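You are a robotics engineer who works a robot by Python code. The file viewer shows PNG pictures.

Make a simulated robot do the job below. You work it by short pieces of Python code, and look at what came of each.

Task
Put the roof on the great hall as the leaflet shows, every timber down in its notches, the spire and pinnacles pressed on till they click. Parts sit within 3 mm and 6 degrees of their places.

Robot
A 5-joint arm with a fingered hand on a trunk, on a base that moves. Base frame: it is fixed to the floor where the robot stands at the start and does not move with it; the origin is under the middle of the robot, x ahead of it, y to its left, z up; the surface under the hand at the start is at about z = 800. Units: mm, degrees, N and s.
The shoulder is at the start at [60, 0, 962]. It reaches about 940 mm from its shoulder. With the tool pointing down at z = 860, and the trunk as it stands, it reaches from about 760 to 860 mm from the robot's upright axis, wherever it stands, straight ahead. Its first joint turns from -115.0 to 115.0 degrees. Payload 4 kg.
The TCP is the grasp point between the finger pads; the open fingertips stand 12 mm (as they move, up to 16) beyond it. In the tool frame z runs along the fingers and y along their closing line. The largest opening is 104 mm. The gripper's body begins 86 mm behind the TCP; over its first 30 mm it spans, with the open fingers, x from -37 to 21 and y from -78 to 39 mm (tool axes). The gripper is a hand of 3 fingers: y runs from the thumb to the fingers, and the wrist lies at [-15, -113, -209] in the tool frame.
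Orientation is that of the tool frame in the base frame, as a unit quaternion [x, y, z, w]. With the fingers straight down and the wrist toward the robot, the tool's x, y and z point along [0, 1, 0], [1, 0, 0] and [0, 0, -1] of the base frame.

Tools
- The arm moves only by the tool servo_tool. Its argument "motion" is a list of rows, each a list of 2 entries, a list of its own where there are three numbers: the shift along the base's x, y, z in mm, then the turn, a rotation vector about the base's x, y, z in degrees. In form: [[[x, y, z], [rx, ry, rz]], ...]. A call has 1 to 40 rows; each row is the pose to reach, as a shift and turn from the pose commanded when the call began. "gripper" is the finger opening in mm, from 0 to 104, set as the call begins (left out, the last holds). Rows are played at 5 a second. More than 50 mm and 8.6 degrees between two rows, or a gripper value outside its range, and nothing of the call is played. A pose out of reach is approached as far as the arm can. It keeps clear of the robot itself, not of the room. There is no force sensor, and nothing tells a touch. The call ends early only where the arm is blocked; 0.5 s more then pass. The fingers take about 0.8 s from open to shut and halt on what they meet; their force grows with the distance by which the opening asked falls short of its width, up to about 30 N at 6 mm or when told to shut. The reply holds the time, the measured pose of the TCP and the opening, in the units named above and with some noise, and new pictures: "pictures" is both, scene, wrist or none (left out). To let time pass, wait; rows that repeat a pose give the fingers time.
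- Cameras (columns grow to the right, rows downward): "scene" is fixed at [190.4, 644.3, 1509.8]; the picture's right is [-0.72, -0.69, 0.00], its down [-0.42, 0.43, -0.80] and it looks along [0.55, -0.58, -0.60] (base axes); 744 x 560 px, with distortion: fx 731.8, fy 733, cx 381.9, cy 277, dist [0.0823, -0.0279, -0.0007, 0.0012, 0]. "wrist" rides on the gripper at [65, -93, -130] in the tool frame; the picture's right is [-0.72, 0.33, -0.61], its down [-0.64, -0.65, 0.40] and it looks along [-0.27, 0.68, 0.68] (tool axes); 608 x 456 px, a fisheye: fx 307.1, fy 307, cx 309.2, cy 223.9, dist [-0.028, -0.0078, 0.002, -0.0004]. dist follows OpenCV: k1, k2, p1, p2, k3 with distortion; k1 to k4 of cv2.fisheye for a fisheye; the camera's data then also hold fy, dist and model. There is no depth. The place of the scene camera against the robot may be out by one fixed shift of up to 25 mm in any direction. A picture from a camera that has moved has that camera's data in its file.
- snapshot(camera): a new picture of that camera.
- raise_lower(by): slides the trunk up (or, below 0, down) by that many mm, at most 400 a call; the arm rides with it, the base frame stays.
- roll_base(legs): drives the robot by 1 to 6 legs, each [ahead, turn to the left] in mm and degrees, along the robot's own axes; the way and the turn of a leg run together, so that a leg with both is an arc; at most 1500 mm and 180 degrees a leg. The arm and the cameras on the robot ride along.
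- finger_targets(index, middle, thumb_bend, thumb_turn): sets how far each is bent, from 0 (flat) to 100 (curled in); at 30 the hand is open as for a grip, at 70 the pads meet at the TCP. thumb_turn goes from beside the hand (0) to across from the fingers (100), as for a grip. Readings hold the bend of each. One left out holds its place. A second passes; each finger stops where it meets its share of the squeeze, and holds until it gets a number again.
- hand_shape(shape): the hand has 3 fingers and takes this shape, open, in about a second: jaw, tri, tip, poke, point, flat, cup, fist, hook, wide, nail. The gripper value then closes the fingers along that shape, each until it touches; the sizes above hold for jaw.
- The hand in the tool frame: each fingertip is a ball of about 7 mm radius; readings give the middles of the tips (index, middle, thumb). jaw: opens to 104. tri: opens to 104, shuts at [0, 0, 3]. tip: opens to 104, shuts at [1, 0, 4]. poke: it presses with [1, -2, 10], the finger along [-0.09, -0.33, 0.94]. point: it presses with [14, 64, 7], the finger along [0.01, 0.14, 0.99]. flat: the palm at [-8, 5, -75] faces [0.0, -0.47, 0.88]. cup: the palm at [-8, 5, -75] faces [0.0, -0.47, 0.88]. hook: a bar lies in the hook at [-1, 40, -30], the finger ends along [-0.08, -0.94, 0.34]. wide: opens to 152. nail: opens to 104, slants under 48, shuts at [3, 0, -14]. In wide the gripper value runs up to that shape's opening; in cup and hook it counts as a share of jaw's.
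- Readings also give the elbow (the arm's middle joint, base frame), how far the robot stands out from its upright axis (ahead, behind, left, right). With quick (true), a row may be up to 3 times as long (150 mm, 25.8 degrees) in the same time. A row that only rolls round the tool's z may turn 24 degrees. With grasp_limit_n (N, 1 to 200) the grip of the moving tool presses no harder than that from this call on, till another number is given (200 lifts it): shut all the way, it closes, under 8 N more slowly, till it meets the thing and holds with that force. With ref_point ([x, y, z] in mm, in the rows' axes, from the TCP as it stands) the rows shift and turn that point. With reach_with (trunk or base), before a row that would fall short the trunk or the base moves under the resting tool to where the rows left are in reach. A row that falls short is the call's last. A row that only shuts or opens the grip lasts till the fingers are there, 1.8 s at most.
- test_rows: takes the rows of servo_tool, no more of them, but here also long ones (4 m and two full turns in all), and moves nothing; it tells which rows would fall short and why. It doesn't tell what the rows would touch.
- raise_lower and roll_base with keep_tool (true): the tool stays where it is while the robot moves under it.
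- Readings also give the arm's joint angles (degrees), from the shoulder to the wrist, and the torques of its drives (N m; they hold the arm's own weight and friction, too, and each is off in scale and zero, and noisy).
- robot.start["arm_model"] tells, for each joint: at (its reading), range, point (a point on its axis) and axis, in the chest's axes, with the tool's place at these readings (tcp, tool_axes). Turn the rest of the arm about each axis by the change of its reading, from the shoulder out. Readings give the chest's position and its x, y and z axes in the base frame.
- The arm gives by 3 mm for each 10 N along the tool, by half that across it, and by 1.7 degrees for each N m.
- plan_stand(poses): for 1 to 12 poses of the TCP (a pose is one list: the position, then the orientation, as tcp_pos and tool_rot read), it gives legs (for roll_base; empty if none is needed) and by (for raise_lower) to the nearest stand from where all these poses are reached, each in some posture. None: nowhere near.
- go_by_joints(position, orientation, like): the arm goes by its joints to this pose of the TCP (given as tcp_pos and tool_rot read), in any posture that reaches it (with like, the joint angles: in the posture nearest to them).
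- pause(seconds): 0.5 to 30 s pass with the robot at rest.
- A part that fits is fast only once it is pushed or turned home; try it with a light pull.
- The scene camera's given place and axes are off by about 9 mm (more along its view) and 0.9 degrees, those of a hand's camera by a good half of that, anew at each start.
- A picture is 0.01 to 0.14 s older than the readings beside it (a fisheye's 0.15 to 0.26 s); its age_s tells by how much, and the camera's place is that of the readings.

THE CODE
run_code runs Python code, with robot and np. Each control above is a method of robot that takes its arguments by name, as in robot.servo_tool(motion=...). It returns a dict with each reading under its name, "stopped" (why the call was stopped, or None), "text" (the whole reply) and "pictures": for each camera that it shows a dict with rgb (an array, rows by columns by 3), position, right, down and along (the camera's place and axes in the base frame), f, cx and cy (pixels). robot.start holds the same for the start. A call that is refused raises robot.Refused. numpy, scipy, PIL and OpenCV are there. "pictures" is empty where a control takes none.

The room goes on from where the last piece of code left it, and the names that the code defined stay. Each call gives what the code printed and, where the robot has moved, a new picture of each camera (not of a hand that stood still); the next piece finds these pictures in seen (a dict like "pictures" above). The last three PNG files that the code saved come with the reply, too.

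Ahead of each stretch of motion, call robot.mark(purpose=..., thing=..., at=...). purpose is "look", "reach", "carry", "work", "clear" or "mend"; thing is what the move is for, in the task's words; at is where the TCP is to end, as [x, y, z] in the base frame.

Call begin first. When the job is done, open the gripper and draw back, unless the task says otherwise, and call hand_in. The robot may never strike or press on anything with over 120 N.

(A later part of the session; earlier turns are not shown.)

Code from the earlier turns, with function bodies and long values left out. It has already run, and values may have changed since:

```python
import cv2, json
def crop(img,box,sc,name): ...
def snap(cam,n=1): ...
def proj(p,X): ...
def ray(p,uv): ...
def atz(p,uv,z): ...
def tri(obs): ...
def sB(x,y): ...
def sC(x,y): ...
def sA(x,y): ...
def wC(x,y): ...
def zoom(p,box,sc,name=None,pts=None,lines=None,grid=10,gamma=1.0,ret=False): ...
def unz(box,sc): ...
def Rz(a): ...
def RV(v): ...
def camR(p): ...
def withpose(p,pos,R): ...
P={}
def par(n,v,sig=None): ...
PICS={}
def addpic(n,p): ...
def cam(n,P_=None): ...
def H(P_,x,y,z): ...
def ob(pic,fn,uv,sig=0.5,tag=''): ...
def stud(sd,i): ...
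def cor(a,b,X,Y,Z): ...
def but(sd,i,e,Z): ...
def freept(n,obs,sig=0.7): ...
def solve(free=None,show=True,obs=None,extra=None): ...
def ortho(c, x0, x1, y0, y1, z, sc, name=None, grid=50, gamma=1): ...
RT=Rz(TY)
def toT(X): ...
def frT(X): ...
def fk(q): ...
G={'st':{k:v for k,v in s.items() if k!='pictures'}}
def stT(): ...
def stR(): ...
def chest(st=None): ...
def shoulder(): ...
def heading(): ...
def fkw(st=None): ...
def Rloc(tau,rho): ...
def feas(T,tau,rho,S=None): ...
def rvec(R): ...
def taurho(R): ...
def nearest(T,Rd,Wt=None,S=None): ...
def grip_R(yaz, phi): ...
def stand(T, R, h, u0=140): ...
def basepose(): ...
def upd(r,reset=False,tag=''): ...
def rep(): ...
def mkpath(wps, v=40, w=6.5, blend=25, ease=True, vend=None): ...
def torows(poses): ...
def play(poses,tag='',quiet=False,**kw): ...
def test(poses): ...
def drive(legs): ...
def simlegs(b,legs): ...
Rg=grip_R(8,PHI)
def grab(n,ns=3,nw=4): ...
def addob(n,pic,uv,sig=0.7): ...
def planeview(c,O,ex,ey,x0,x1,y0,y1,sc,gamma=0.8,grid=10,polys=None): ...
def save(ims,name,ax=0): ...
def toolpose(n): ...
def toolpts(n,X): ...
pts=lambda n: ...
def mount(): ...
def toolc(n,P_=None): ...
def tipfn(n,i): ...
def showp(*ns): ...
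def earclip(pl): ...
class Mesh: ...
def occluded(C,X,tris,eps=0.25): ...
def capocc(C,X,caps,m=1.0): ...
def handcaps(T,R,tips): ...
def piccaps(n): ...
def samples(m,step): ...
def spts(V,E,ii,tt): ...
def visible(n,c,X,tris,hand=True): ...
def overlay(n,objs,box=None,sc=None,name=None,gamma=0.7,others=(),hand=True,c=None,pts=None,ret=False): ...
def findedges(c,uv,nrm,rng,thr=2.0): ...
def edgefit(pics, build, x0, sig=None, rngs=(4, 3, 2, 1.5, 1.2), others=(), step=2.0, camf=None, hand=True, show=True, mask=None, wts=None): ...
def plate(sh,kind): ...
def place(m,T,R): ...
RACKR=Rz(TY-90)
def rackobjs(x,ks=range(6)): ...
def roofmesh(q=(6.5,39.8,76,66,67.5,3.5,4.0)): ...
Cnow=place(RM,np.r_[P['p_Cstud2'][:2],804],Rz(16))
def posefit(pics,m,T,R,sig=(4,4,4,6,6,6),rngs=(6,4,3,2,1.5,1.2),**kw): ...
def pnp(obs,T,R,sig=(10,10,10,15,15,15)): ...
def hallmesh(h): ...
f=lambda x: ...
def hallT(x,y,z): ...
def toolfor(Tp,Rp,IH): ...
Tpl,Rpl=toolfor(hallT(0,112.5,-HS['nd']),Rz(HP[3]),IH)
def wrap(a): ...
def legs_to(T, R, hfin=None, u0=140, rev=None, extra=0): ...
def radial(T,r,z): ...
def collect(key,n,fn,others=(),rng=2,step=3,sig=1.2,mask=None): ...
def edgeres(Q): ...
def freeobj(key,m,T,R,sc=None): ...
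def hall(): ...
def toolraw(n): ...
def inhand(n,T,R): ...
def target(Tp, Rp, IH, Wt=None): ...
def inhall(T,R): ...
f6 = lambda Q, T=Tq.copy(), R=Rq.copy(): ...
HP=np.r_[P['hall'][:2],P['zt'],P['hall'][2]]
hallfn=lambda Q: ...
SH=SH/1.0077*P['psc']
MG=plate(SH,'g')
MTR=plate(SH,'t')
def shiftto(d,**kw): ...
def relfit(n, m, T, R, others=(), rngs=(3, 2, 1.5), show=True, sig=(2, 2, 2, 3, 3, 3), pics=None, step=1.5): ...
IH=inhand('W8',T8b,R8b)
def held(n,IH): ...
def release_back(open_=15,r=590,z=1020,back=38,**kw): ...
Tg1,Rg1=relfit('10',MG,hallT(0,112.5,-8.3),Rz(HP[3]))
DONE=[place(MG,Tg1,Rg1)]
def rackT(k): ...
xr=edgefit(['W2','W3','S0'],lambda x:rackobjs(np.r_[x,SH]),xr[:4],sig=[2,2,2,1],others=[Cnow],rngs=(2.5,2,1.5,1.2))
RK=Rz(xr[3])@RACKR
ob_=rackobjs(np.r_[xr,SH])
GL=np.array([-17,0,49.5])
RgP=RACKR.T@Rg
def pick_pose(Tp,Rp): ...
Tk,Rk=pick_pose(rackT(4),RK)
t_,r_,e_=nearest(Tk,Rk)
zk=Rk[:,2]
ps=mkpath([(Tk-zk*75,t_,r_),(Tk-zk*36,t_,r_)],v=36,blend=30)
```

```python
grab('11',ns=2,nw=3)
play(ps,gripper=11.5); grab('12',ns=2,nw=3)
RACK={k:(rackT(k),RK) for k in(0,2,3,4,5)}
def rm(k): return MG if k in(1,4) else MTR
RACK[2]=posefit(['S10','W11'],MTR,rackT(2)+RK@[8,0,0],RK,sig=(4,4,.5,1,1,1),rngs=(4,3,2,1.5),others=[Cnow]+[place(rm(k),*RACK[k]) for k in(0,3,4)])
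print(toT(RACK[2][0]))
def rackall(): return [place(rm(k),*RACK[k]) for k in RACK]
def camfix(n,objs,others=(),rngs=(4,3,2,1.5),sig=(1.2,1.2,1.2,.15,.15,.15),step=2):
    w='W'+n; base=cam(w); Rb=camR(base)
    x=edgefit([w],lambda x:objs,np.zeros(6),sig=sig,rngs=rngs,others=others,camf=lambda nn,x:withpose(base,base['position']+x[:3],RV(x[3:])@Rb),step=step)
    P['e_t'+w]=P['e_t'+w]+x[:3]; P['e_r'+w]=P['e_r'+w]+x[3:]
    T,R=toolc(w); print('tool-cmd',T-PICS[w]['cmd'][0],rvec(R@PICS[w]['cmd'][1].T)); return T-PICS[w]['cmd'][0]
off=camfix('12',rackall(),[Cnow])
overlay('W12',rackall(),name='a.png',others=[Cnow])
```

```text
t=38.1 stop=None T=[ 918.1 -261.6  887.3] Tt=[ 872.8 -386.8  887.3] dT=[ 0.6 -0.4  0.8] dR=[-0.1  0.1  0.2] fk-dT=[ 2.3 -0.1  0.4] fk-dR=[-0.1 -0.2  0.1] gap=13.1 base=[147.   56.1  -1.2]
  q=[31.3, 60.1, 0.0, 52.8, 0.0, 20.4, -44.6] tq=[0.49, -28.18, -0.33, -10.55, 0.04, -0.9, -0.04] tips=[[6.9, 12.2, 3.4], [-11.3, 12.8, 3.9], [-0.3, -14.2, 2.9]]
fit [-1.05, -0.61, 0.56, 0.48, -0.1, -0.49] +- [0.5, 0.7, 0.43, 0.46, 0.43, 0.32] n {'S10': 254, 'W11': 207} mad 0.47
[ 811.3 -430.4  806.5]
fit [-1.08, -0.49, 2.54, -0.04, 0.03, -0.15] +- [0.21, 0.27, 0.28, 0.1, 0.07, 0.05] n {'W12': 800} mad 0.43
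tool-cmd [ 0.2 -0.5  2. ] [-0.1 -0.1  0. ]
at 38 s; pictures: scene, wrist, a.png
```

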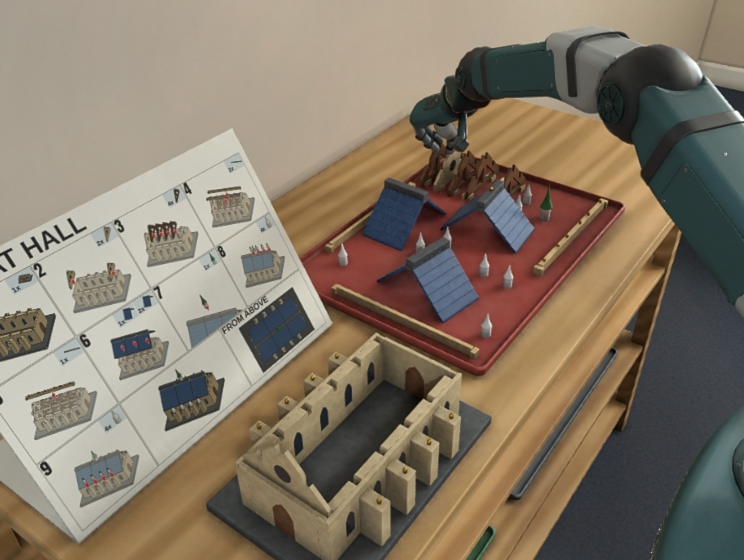

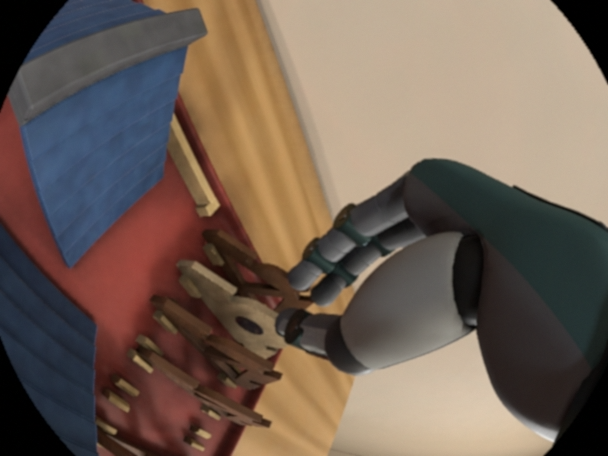

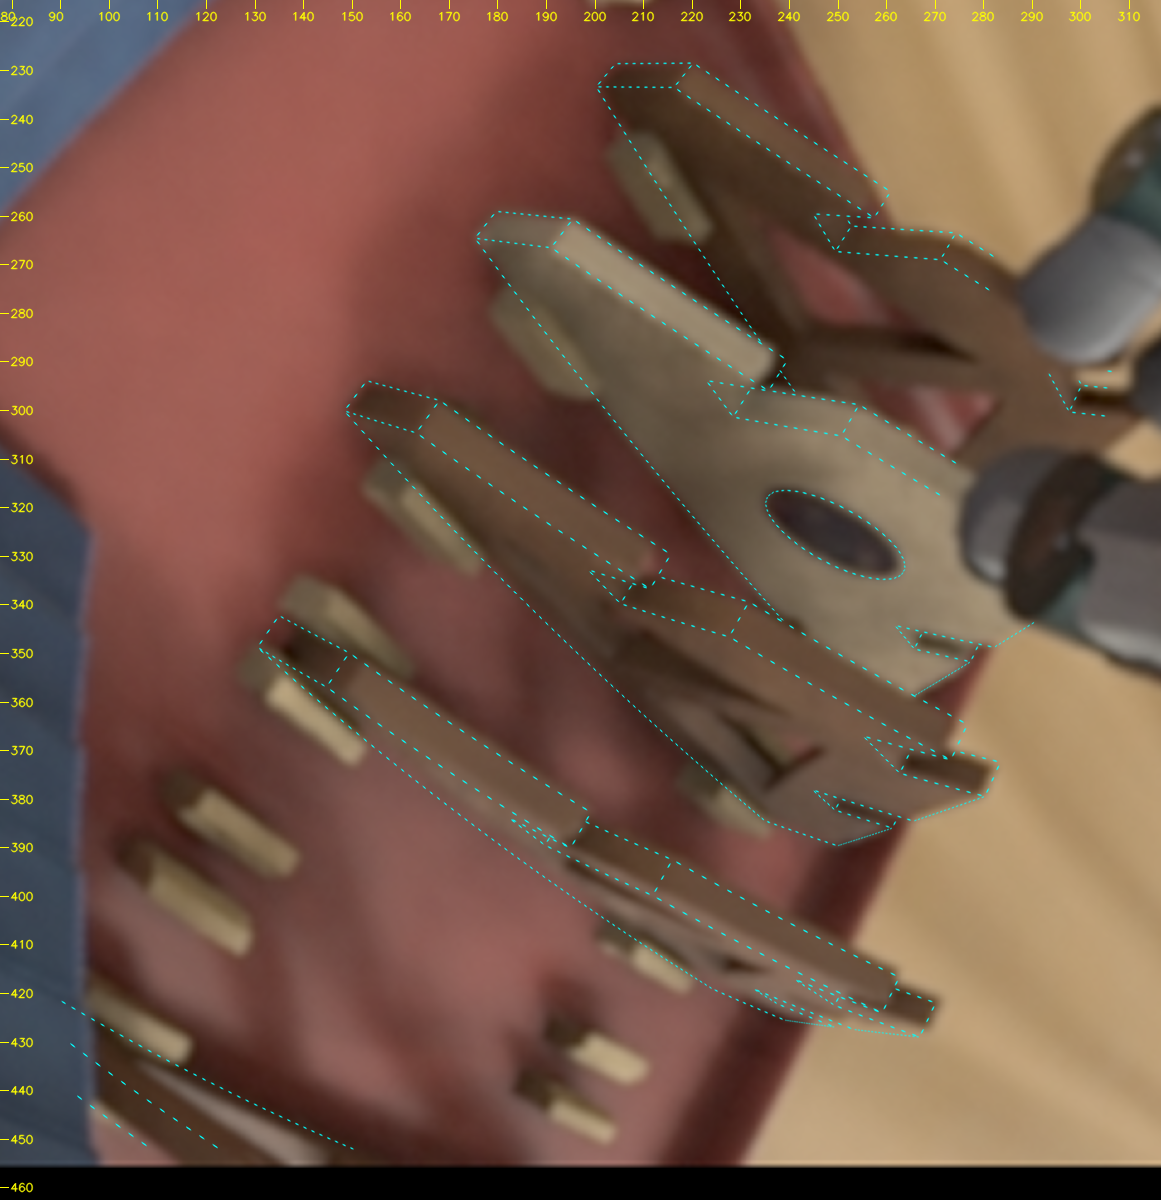

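```python
def go_grasp(Tk,Rk,off,force=15,lat=0):
    Tc=Tk-off+Rk[:,1]*lat; t,r,e=nearest(Tc,Rk); zk=Rk[:,2]
    play(mkpath([(Tc-zk*24,t,r),(Tc,t,r)],v=14,blend=8),quiet=True)
    play([(G['T'],G['R'])],gripper=0,grasp_limit_n=force)
def lift_in(up=80,r=590,z=1040,tr=None):
    t,ro,_=taurho(G['R']); T0_=G['T'].copy(); t2,r2=tr or (t,ro)
    p1=[(T0_+[0,0,d],G['R']) for d in(5,14)]; keep=G['T'].copy(); G['T']=p1[-1][0]
    p2=mkpath([(T0_+[0,0,up+20],t,ro),(radial(T0_,r,z),t2,r2)],v=38,blend=50); G['T']=keep
    return play(p1+p2)
go_grasp(Tk,Rk,off,lat=-0.7)
robot.mark(purpose='carry',thing='gable',at=hallT(-18,-112.5,41).tolist())
lift_in(tr=taurho(Rpl)[:2]); grab('13',ns=2,nw=3)
del RACK[4]
def fit_held(n,m,IH,others=(),tries=None,show=True):
    # multi-start edge fit of the held part about the pinch
    Tt,Rt=toolc('W'+n); best=None
    for dv in tries or [(0,0,0),(3,0,0),(-3,0,0),(0,0,3),(0,0,-3),(0,3,0),(0,-3,0)]:
        D=RV(dv); T,R=Tt+Rt@D@IH[0],Rt@D@IH[1]
        T,R=posefit(['W'+n,'S'+n],m,T,R,rngs=(5,3,2,1.5),step=2,show=False,others=others,sig=(2,2,2,4,4,4))
        sc=score(['W'+n,'S'+n],m,T,R,others)
        if best is None or sc>best[0]: best=(sc,T,R)
    T,R=posefit(['W'+n,'S'+n],m,best[1],best[2],rngs=(2,1.5,1.2),step=1.5,others=others,show=show,sig=(2,2,2,4,4,4))
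    ih=inhand('W'+n,T,R); print('score',round(best[0],2),'tcp in part',-ih[1].T@ih[0],'rot vs last',rvec(ih[1]@IH[1].T)); return T,R,ih
def score(pics,m,T,R,others=()):
    V=m.V@R.T+T; tris=np.concatenate([V[m.F]]+[W_[o.F] for o,W_ in others]); tot=[]
    for n in pics:
        c=cam(n); ii,tt=samples(m,1.5); X=spts(V,m.E,ii,tt); ok=visible(n,c,X,tris); ii,X=ii[ok],X[ok]
        if len(X)<3: continue
        d=V[m.E[ii,1]]-V[m.E[ii,0]]; d/=np.linalg.norm(d,axis=1)[:,None]; uv=proj(c,X); t=proj(c,X+d*.2)-uv; t/=np.linalg.norm(t,axis=1)[:,None]
        off,w=findedges(c,uv,np.c_[-t[:,1],t[:,0]],2); tot.append(np.mean(w*np.exp(-.5*(off/.7)**2)))
    return float(np.mean(tot))
def show2(n,objs,others=(),name='a.png',pad=15,H=900,pics=None):
    ims=[]
    for pn in pics or('W'+n,'S'+n):
        c=cam(pn); uv=proj(c,objs[0][1]); ctr=(uv.min(0)+uv.max(0))/2; h=int((uv.max(0)-uv.min(0)).max()/2+pad); x0,y0=int(ctr[0]-h),int(ctr[1]-h)
        im=overlay(pn,objs,box=(x0,y0,x0+2*h,y0+2*h),sc=H/(2*h),ret=True,others=others); ims.append(cv2.resize(im,(H,H)))
    save(ims,name,1)
T,R,IH=fit_held('13',MG,IH); show2('13',[place(MG,T,R)])
```

```text
t=40.8 stop=None T=[ 919.7 -279.   853.8] Tt=[ 871.9 -404.3  853.8] dT=[ 0.4 -0.1  0.3] dR=[-0.1 -0.1  0.1] fk-dT=[ 1.7 -0.  -0.1] fk-dR=[ 0.1  0.  -0. ] gap=2.3 base=[147.   56.1  -1.2]
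  q=[32.4, 65.1, 0.0, 48.8, 0.0, 19.5, -44.4] tq=[0.42, -28.24, -0.32, -11.08, 0.03, -0.87, 0.02] tips=[[5.9, 7.0, 3.2], [-11.7, 6.6, 4.2], [0.3, -7.7, 1.9]]
t=43.8 stop=None T=[ 724.3 -180.  1041.3] Tt=[ 692.2 -279.1 1041.3] dT=[-0.5  1.4  1.3] dR=[-0.1  0.2  0.2] fk-dT=[ 1.8 -1.7  0.8] fk-dR=[-0.   0.1  0. ] gap=2.3 base=[147.   56.2  -1.2]
  q=[32.2, 12.4, 0.0, 107.2, 0.0, 11.0, -42.2] tq=[0.92, -14.95, -0.34, -11.08, -0.01, -0.86, 0.02] tips=[[5.3, 7.3, 3.7], [-11.7, 6.6, 4.2], [0.5, -7.3, 1.8]]
fit [-0.19, 0.22, 0.23, 0.09, 0.07, 0.09] +- [0.23, 0.28, 0.25, 0.17, 0.2, 0.14] n {'W13': 254, 'S13': 208} mad 0.17
score 0.82 tcp in part [-15.8   0.4  47.2] rot vs last [ 0.6 -0.4  4.4]
at 44 s; pictures: scene, wrist, a.png
```

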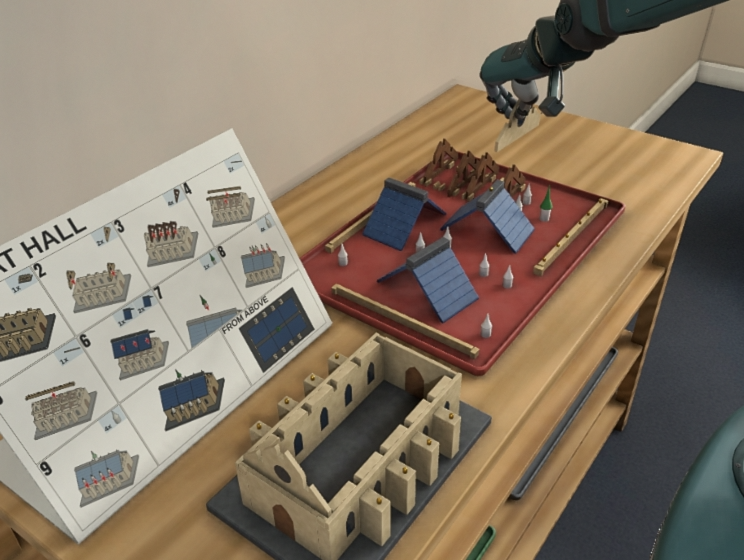

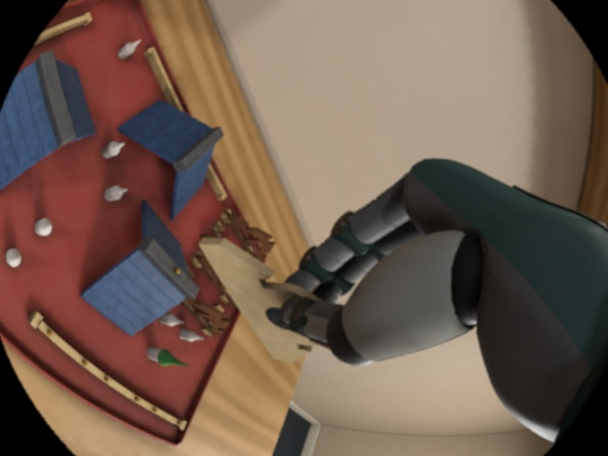

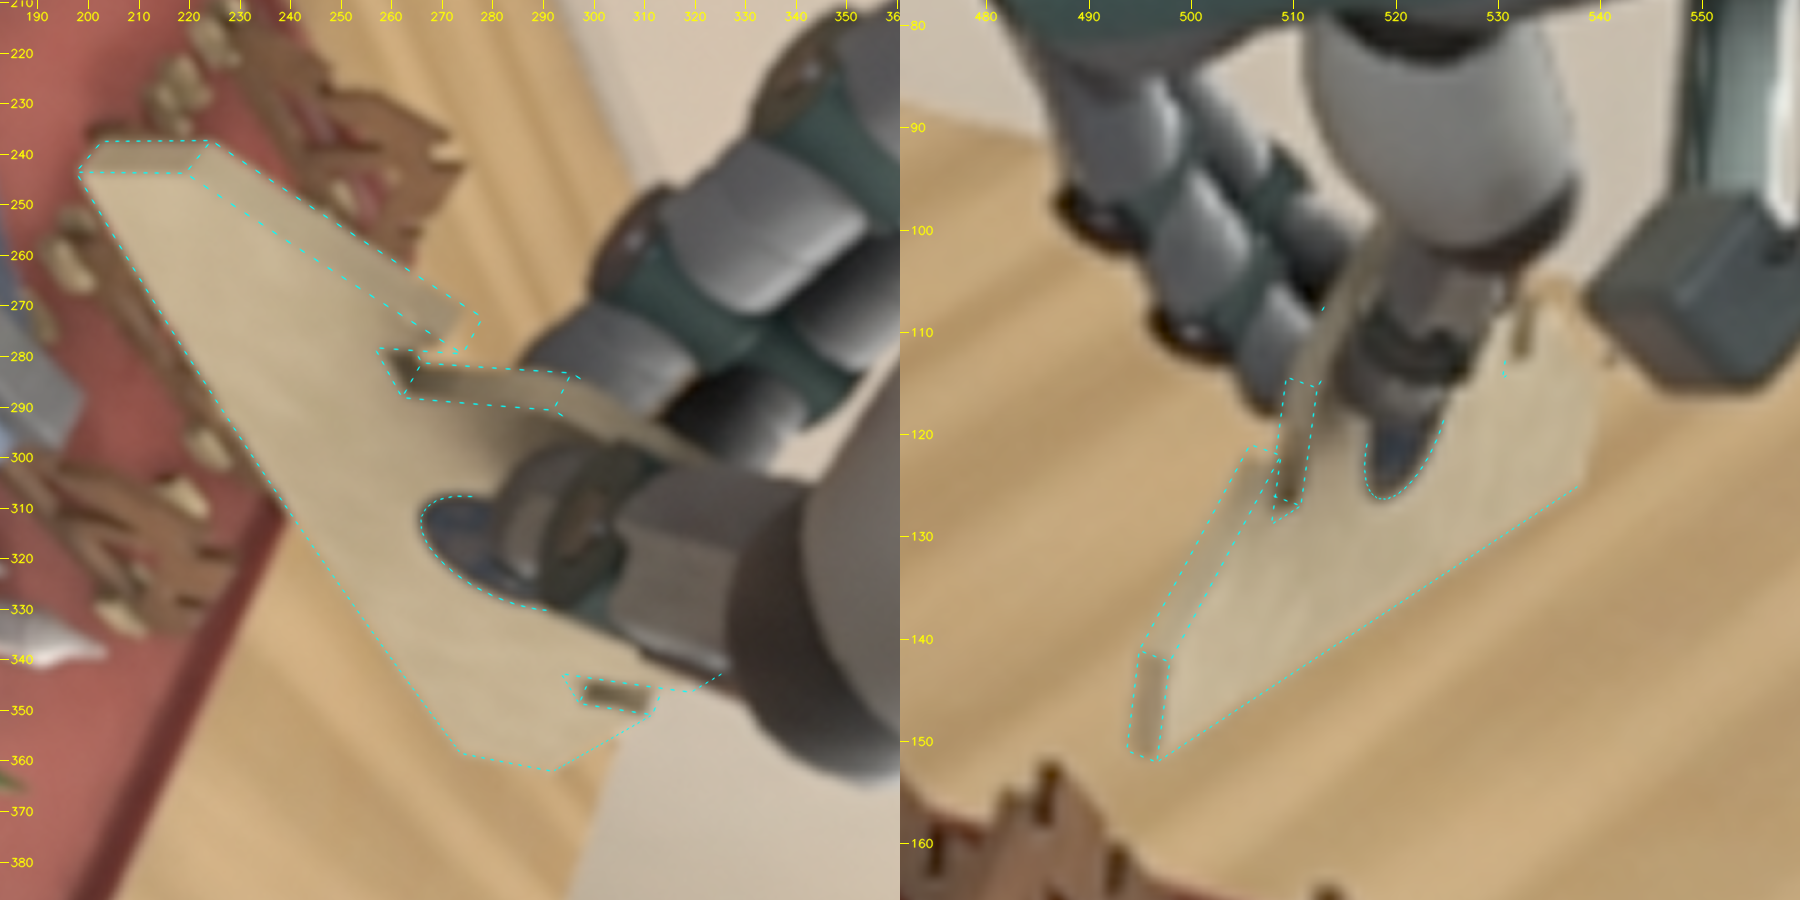

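```python
ND=9.2
def slotT(y,z): return hallT(0,y,z)
Tpl,Rpl2=toolfor(slotT(-112.5,-ND),Rz(HP[3]),IH); print(toT(Tpl),taurho(Rpl2))
for h in(90,60): print(stand(Tpl,Rpl2,h,145))
```

```text
[602.5  80.9 922.2] (np.float64(48.24496509681583), np.float64(-43.31485370996994), np.float64(68.24243247275635))
(array([ 145. , -752.5,   90. ]), np.float64(746.8785045893009), np.float64(60.242432472756356))
(array([ 145., -692.,   60.]), np.float64(686.4349905788264), np.float64(60.242432472756356))
at 44 s; pictures: none, as the robot has not moved
```

```python
drive(legs_to(Tpl,Rpl2,hfin=35,u0=145)); grab('14',ns=2,nw=3)
T,R,IH=fit_held('14',MG,IH,tries=[(0,0,0),(0,0,-2)])
Th,t_,r_,e_=target(slotT(-112.5,7),Rz(HP[3]),IH); print(toT(Th),t_,r_,e_)
ps=mkpath([(Th+[0,0,55],t_,r_),(Th,t_,r_)],v=40,blend=45); test(ps)
show2('14',[place(MG,T,R)])
```

```text
legs [[0.0, 91.0], [-697.2, 0.0], [0.0, -54.8]] -> [ 145. -641.   35.] (np.float64(647.85364845792), np.float64(60.242432472756356))
t=54.0 stop=None T=[ 862.2 -472.  1042.7] Tt=[ 788.1 -587.4 1042.7] dT=[0. 0. 0.] dR=[ 0.1  0.1 -0.1] fk-dT=[-0.4  0.5 -0.9] fk-dR=[-0.1 -0.1  0.1] gap=2.1 base=[ 148.  -642.6   35.4]
  q=[32.2, 12.3, 0.0, 107.4, 0.0, 10.7, -41.9] tq=[0.84, -15.69, -0.35, -10.61, 0.03, -0.92, -0.04] tips=[[4.6, 5.8, 3.6], [-11.5, 5.7, 2.2], [-0.9, -8.0, 2.5]]
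fit [0.07, -0.02, -0.06, -0.06, -0.03, -0.04] +- [0.22, 0.12, 0.17, 0.17, 0.2, 0.13] n {'W14': 249, 'S14': 209} mad 0.23
score 0.77 tcp in part [-16.8  -0.5  47.8] rot vs last [0.3 0.  0.2]
[601.4  80.1 938.9] 48.37970890555074 -43.36359290771639 [-0.  -0.1 -0.1]
every row is in reach
fingertips at the last pose, as now bent (base frame): [[581.0, 169.0, 932.0], [594.0, 171.0, 941.0], [587.0, 156.0, 936.0]]
at 54 s; pictures: scene, wrist, a.png
```

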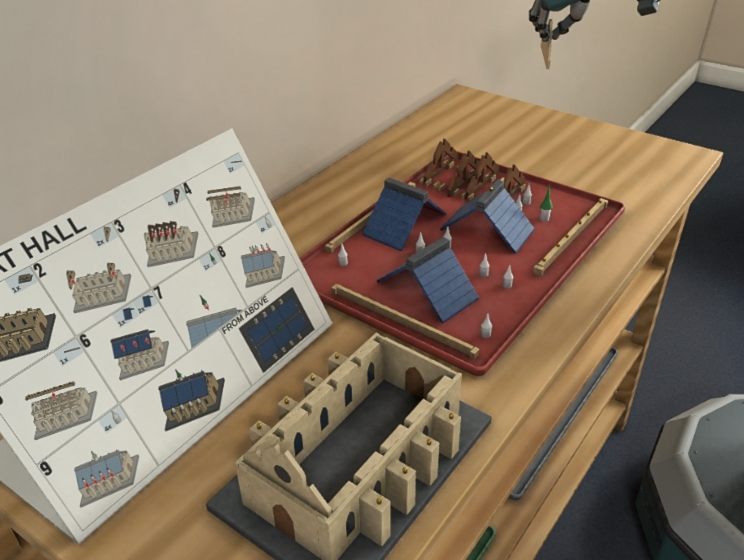

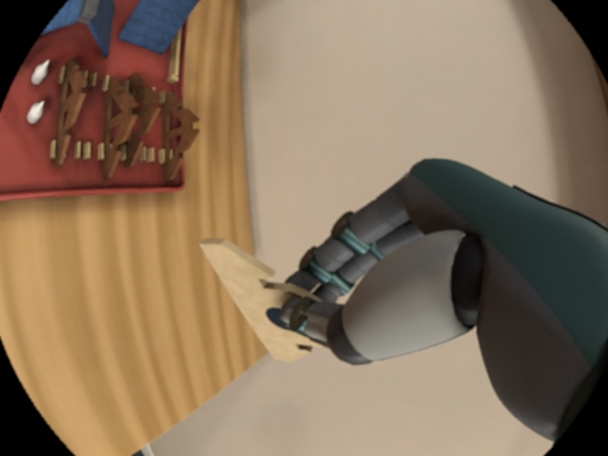

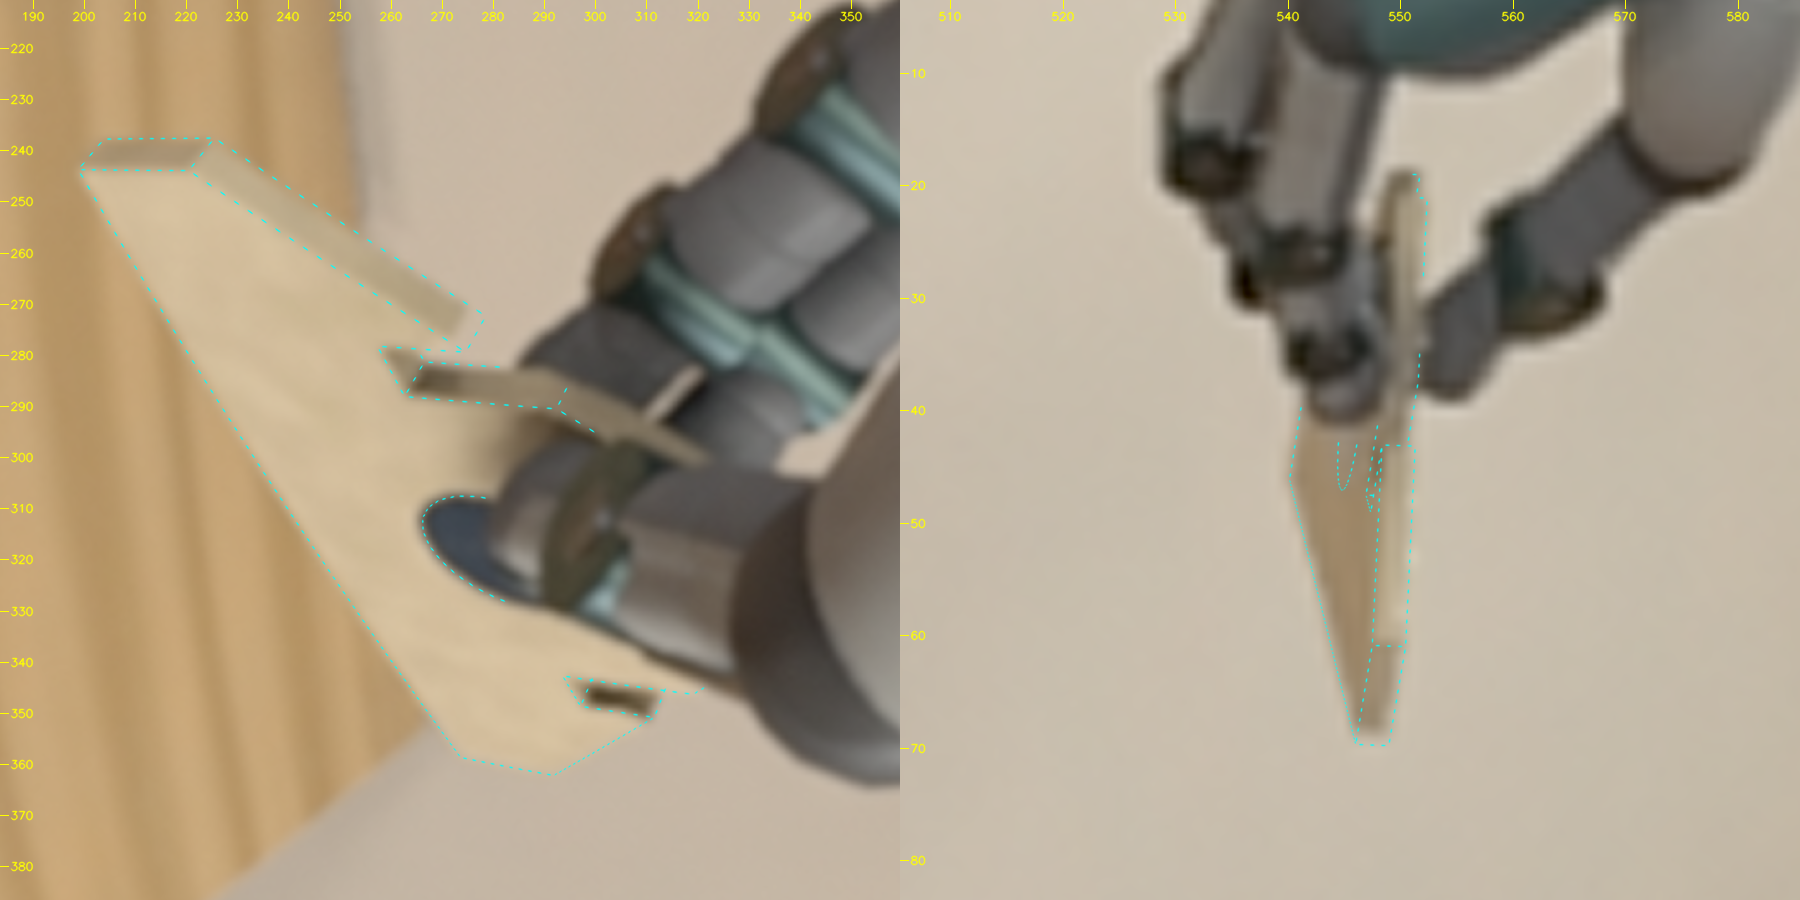

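```python
play(ps); grab('15')
T,R=relfit('15',MG,*held('15',IH),others=DONE)
show2('15',[place(MG,T,R),hall()],others=DONE,pad=25)
```

```text
t=58.6 stop=None T=[584.6 163.5 937.4] Tt=[601.7  80.5 937.4] dT=[ 0.2  0.5 -1.5] dR=[-0.2  0.1  0. ] fk-dT=[-0.4 -0.8  0.8] fk-dR=[ 0.1  0.1 -0.1] gap=2.3 base=[ 148.1 -642.6   35.5]
  q=[-25.0, 55.0, 0.0, 54.6, 0.0, 22.2, -43.2] tq=[0.33, -27.65, -0.34, -11.53, 0.06, -0.87, 0.0] tips=[[6.1, 5.9, 2.9], [-11.5, 5.7, 2.2], [-0.9, -8.0, 2.5]]
fit [-1.23, -0.53, -0.12, 0.03, 1.15, 1.29] +- [0.09, 0.08, 0.08, 0.19, 0.12, 0.08] n {'W15': 262, 'S15': 346} mad 0.36
cam err [0.58, 0.39, 1.73, 0.03, -0.03, -0.1] in hall [  -1.4 -112.8    6.7] [0.1 1.3 1.1]
at 59 s; pictures: scene, wrist, a.png
```

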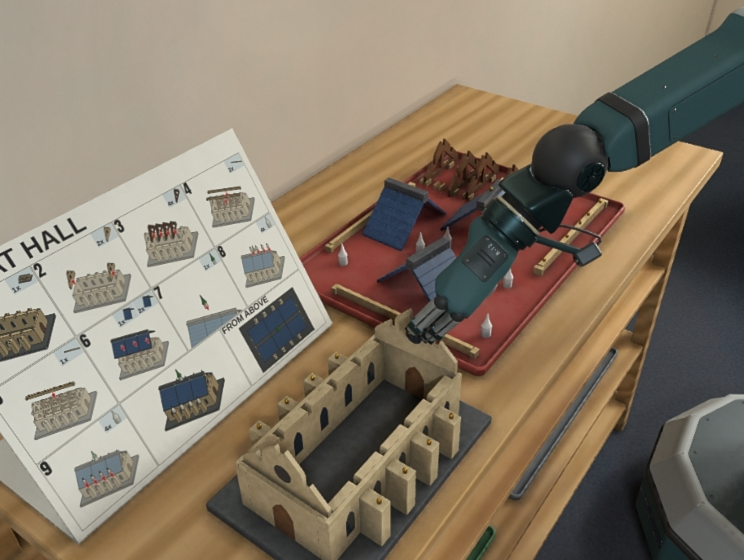

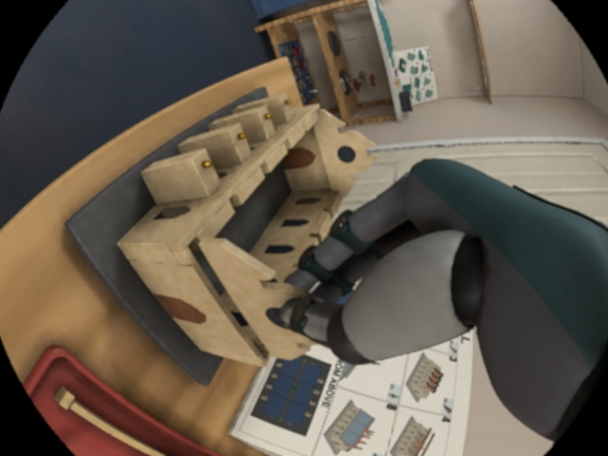

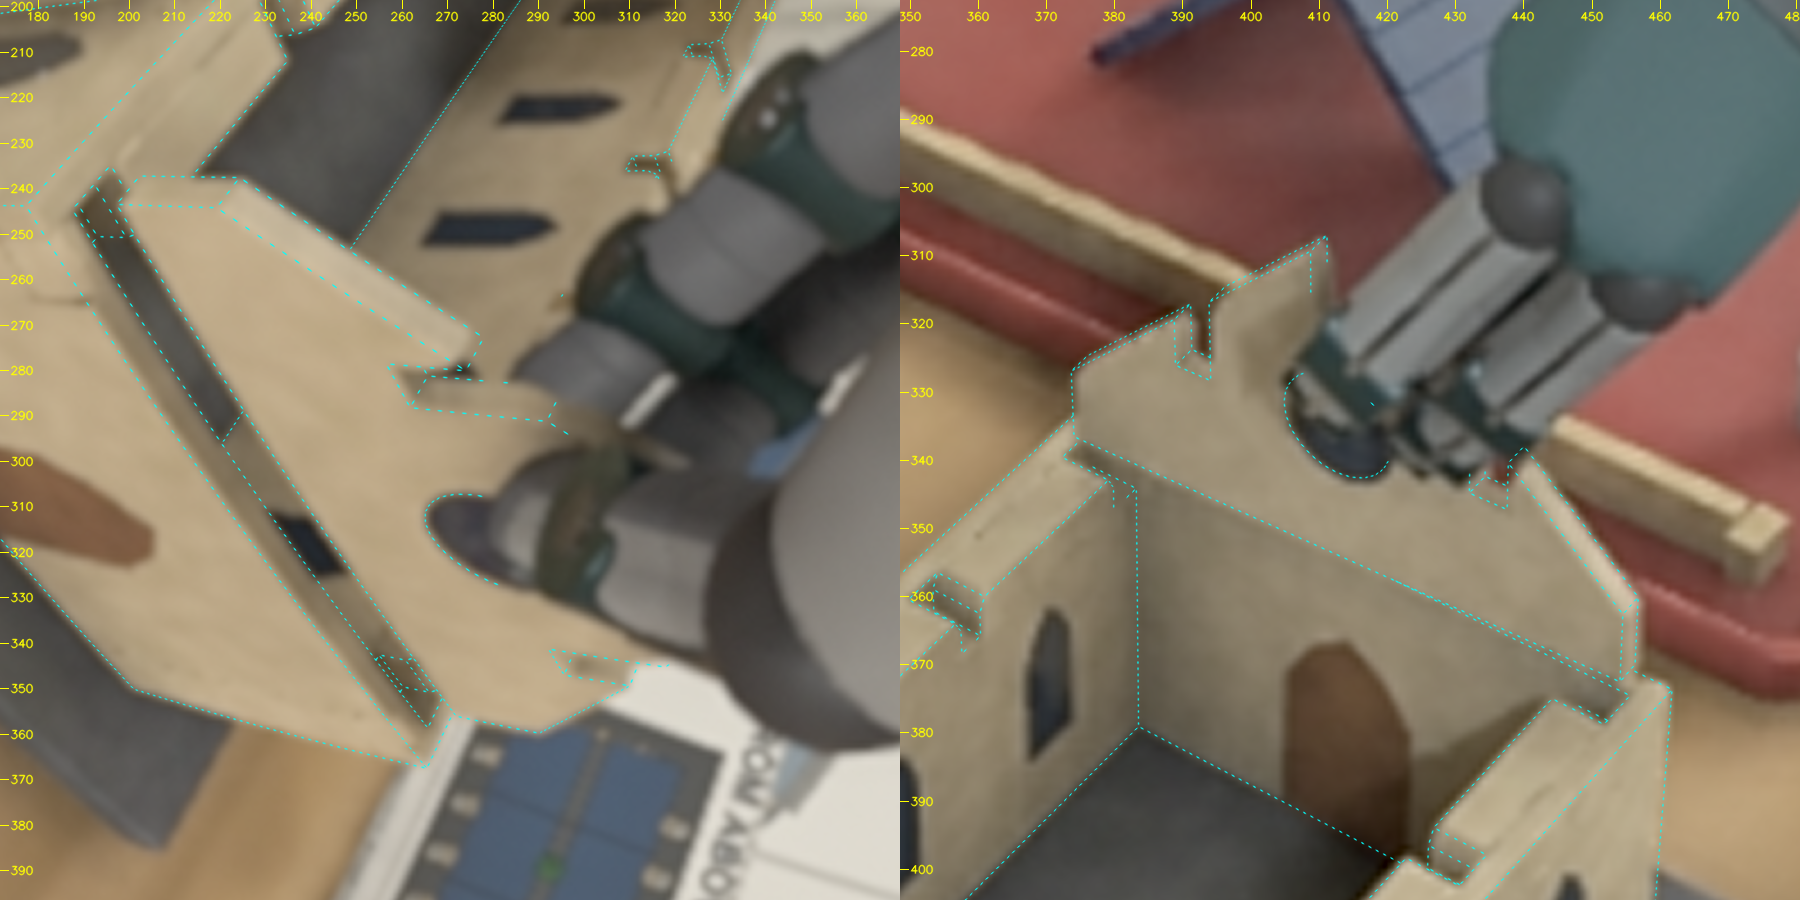

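```python
def ihcmd(T,R): return (G['R'].T@(T-G['T']),G['R'].T@R)
def insert(T,R,Tgoal,Rgoal,W=(0.6,0.8,1.6),first=3,v=5):
    ih=ihcmd(T,R); Wt=np.diag(W)@Rz(HP[3]).T
    Tc,t,r,e=target(Tgoal,Rgoal,ih,Wt); dz=G['T'][2]-Tc[2]; print('left error',e,'shift',RT.T@(Tc-G['T']))
    return play(mkpath([(Tc+[0,0,dz-first],t,r),(Tc,t,r)],v=v,blend=3)),ih
_,ihc=insert(T,R,slotT(-112.5,-8.7),Rz(HP[3])); IH=inhand('W15',T,R); grab('16',ns=2,nw=3)
T,R=relfit('16',MG,*held('16',IH),others=DONE)
show2('16',[place(MG,T,R),hall()],others=DONE,pad=25)
```

```text
left error [1.3 1.3 0.4] shift [  1.4  -0.6 -15.4]
t=59.8 stop=None T=[587.  161.4 922.3] Tt=[603.7  78.1 922.3] dT=[ 1.2 -1.2 -1.3] dR=[-0.3 -0.   0.1] fk-dT=[-1.9  0.9  0.1] fk-dR=[ 0.  -0.   0.1] gap=1.3 base=[ 148.  -642.5   35.5]
  q=[-24.9, 55.4, 0.0, 56.9, 0.0, 18.5, -42.7] tq=[0.52, -27.26, -0.34, -10.78, 0.02, -1.0, -0.01] tips=[[6.1, 5.9, 2.9], [-11.5, 5.7, 2.2], [0.9, -7.7, 3.1]]
fit [0.92, 1.4, 0.8, 1.73, -1.0, -0.51] +- [0.1, 0.16, 0.11, 0.33, 0.14, 0.1] n {'W16': 171, 'S16': 312} mad 0.27
cam err [1.04, -0.25, 0.61, 0.26, 0.02, -0.11] in hall [   0.6 -112.2   -9.2] [ 2.6 -0.   0.3]
at 60 s; pictures: scene, wrist, a.png
```

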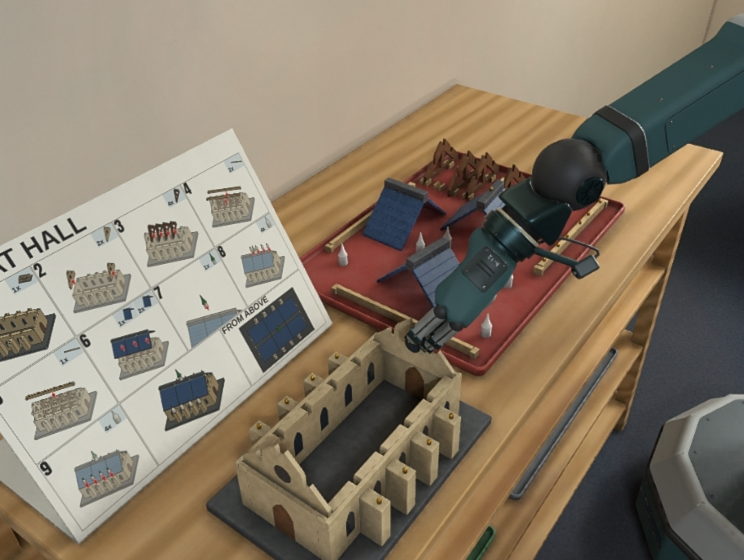

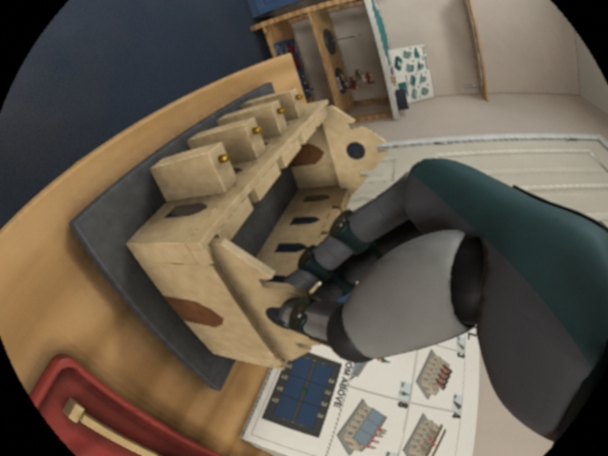

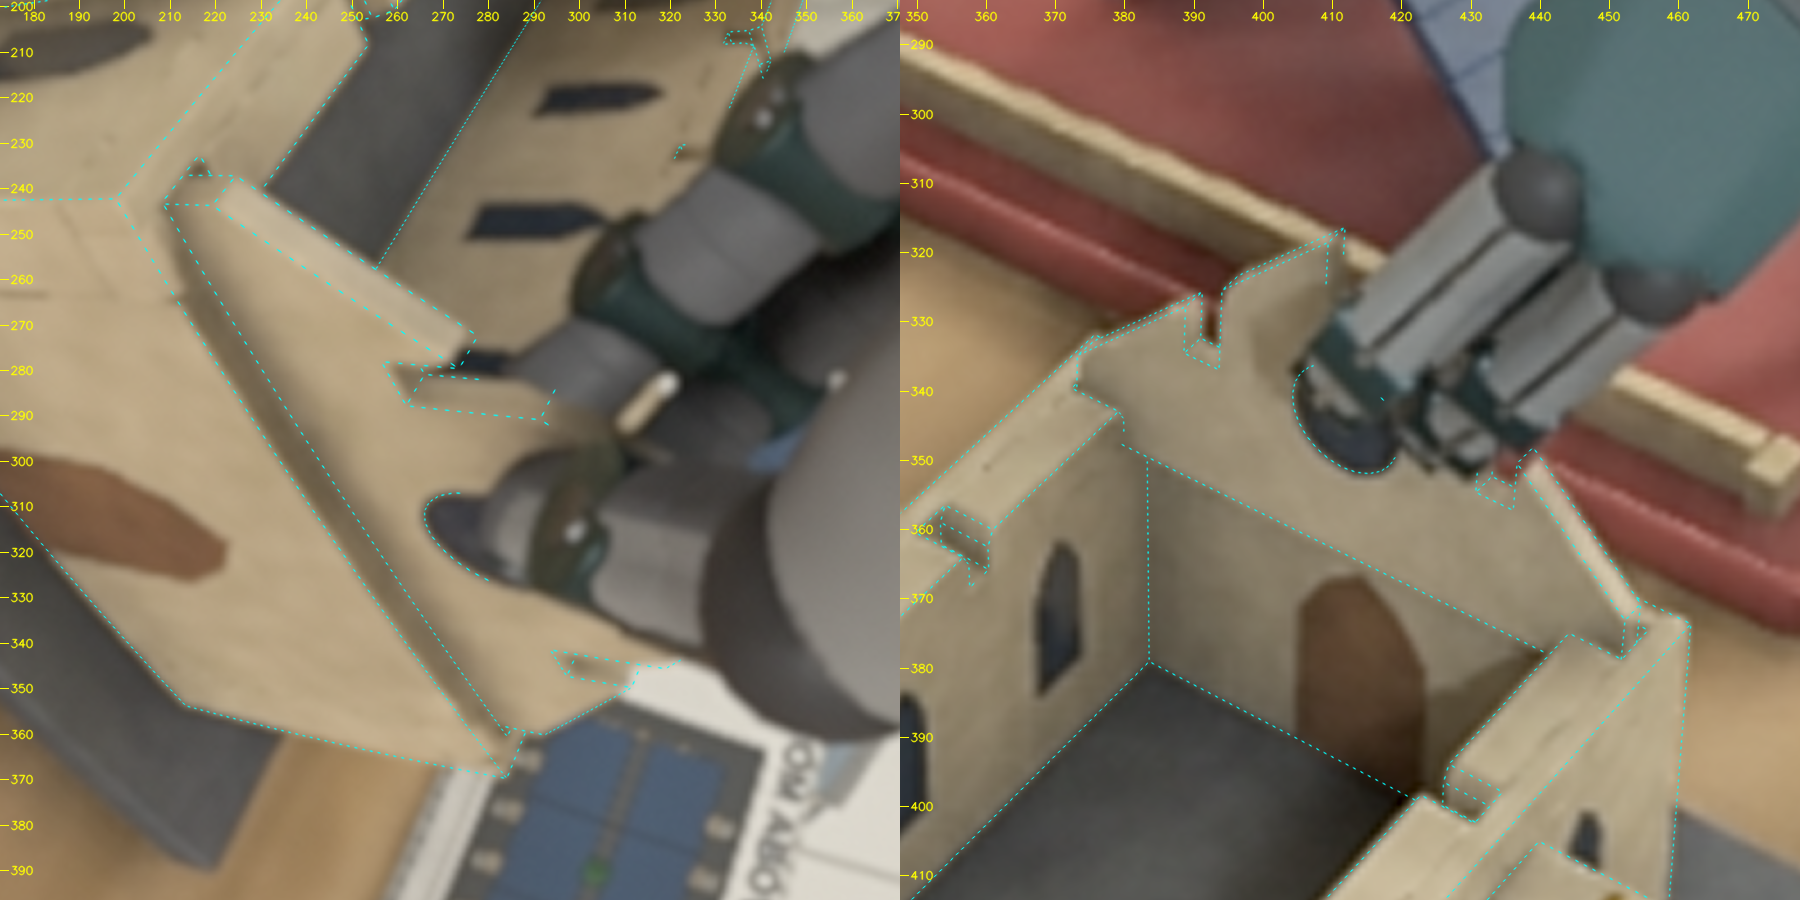

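```python
def release_back(open_=15,r=590,z=1020,back=38,az=None,tr=None,**kw):
    t,ro,_=taurho(G['R']); zt=G['R'][:,2]; T0_=G['T'].copy(); S=shoulder(); Te=radial(T0_,r,z)
    if az is not None: a=np.radians(heading()+az); Te=np.r_[S[:2]+r*np.array([np.cos(a),np.sin(a)]),z]
    tg,rg=tr or taurho(Rg)[:2]
    ps=[(T0_,G['R'])]*2+mkpath([(T0_-zt*back,t,ro),(radial(T0_-zt*back,np.linalg.norm((T0_-S)[:2])-70,T0_[2]+back+35),t,ro),(Te,tg,rg)],v=42,blend=24)
    robot.mark(purpose='clear',thing=G.get('thing','part'),at=Te.tolist())
    return play(ps,gripper=open_,**kw)
G['thing']='gable'
release_back(az=-33); grab('17',ns=3,nw=3)
Tg2,Rg2=posefit(['S17'],MG,slotT(-112.5,-9.2),Rz(HP[3]),sig=(1,.5,1,4,2,1),rngs=(3,2,1.5),others=[hall()]+DONE,step=1.5); print(*inhall(Tg2,Rg2)); DONE.append(place(MG,Tg2,Rg2))
def truss(sh,hs_):
    hw,hs,ap,rw,rz,p0,p1,pz,th,wz,wr=sh; ia,kp,tz=hs_; top=lambda x:ap+(hs-ap)*x/hw; k=(ap-hs)/hw
    half=[(hw,0),(hw,hs),(p1+.9,top(p1+.9)),(p1,pz+5),(p1,pz),(p0,pz),(p0,top(p0)),(rw,top(rw)),(rw,rz)]
    m=Mesh().prism(half+[(-x,z) for x,z in half[::-1]],-th/2,th/2,caps=False)
    for sg in(1,-1):
        hole=[(kp,tz),((ia-tz)/k,tz),(kp,ia-k*kp)]; m.prism([(sg*x,z) for x,z in hole],-th/2,th/2,caps=False)
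        for pl in([(0,0),(hw,0),(hw,tz),(0,tz)],[(0,tz),(kp,tz),(kp,rz),(0,rz)],[hole[1],(hw,tz)]+half[1:]+[(kp,rz),hole[2]]):
            o=len(m.V)
            m.V+=[[sg*x,0,z] for x,z in pl]; m.F+=[tuple(o+j for j in t) for t in earclip(pl)]
            for y in(-th/2,th/2):
                o=len(m.V); m.V+=[[sg*x,y,z] for x,z in pl]; m.F+=[tuple(o+j for j in t) for t in earclip(pl)]
    return m.done()
RACK[5]=(rackT(5)+RK@[8,0,0],RK)
MTR=truss(SH,(46,3.5,9))
for k in(5,3,2,0): RACK[k]=posefit(['S17','W17','W14'],MTR,*RACK[k],sig=(5,5,.5,1,1,2),rngs=(4,3,2,1.5),others=[Cnow]+[place(MTR,*RACK[j]) for j in RACK if j!=k]); print(k,toT(RACK[k][0]),RT.T@rvec(RACK[k][1]@RK.T))
hs_=edgefit(['S17','W17','W14'],lambda x:[place(truss(SH,x),*RACK[k]) for k in RACK],(46,3.5,9),sig=[3,2,3],rngs=(3,2,1.5),others=[Cnow]); MTR=truss(SH,hs_)
save([overlay('W14',rackall(),box=(40,45,210,195),sc=6,ret=True,others=[Cnow]),overlay('S17',rackall(),box=(415,125,535,215),sc=10,ret=True,others=[Cnow])],'a.png',1)
```

```text
t=65.3 stop=None T=[ 858.8 -464.6 1020.7] Tt=[ 785.8 -579.6 1020.7] dT=[-0.9  2.4  0.7] dR=[ 0.3  0.1 -0.2] fk-dT=[ 0.2 -0.8 -0.7] fk-dR=[-0.1 -0.   0.1] gap=16.0 base=[ 148.  -642.6   35.5]
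  q=[31.5, 14.5, 0.0, 106.9, 0.0, 12.1, -44.1] tq=[1.14, -15.96, -0.37, -10.03, 0.02, -0.95, -0.03] tips=[[6.4, 13.7, 3.9], [-10.9, 13.3, 3.2], [1.1, -14.9, 3.2]]
fit [0.6, 0.28, -0.22, 0.36, -0.07, 0.07] +- [0.43, 0.39, 0.51, 0.31, 0.35, 0.32] n {'S17': 423} mad 0.17
[   0.6 -112.3   -9.4] [ 0.3 -0.1  0.1]
fit [-0.46, -4.48, 0.03, 0.0, -0.14, -0.68] +- [0.21, 0.2, 0.18, 0.27, 0.29, 0.28] n {'S17': 427, 'W17': 303, 'W14': 422} mad 0.49
5 [ 901.4 -433.8  806. ] [-0.  -0.1 -0.7]
fit [-1.08, 1.35, -0.08, 0.19, -0.63, -1.19] +- [0.2, 0.22, 0.19, 0.29, 0.26, 0.26] n {'S17': 374, 'W17': 268, 'W14': 369} mad 0.45
3 [ 841.5 -420.3  805.9] [ 0.1 -0.7 -1.2]
fit [0.3, -1.3, -0.4, 0.36, -0.11, -0.18] +- [0.16, 0.21, 0.19, 0.27, 0.2, 0.2] n {'S17': 423, 'W17': 322, 'W14': 440} mad 0.48
2 [ 811.4 -431.7  806.1] [ 0.8 -0.3 -0.7]
fit [1.69, -0.61, 0.37, 0.67, -0.02, -0.01] +- [0.12, 0.21, 0.24, 0.29, 0.16, 0.17] n {'S17': 267, 'W17': 438, 'W14': 355} mad 0.58
0 [ 754.  -423.1  806.4] [ 0.7 -0.1 -0. ]
fit [46.84, 3.95, 8.73] +- [0.17, 0.16, 0.16] n {'S17': 1499, 'W17': 1318, 'W14': 1582} mad 0.48
at 65 s; pictures: scene, wrist
```

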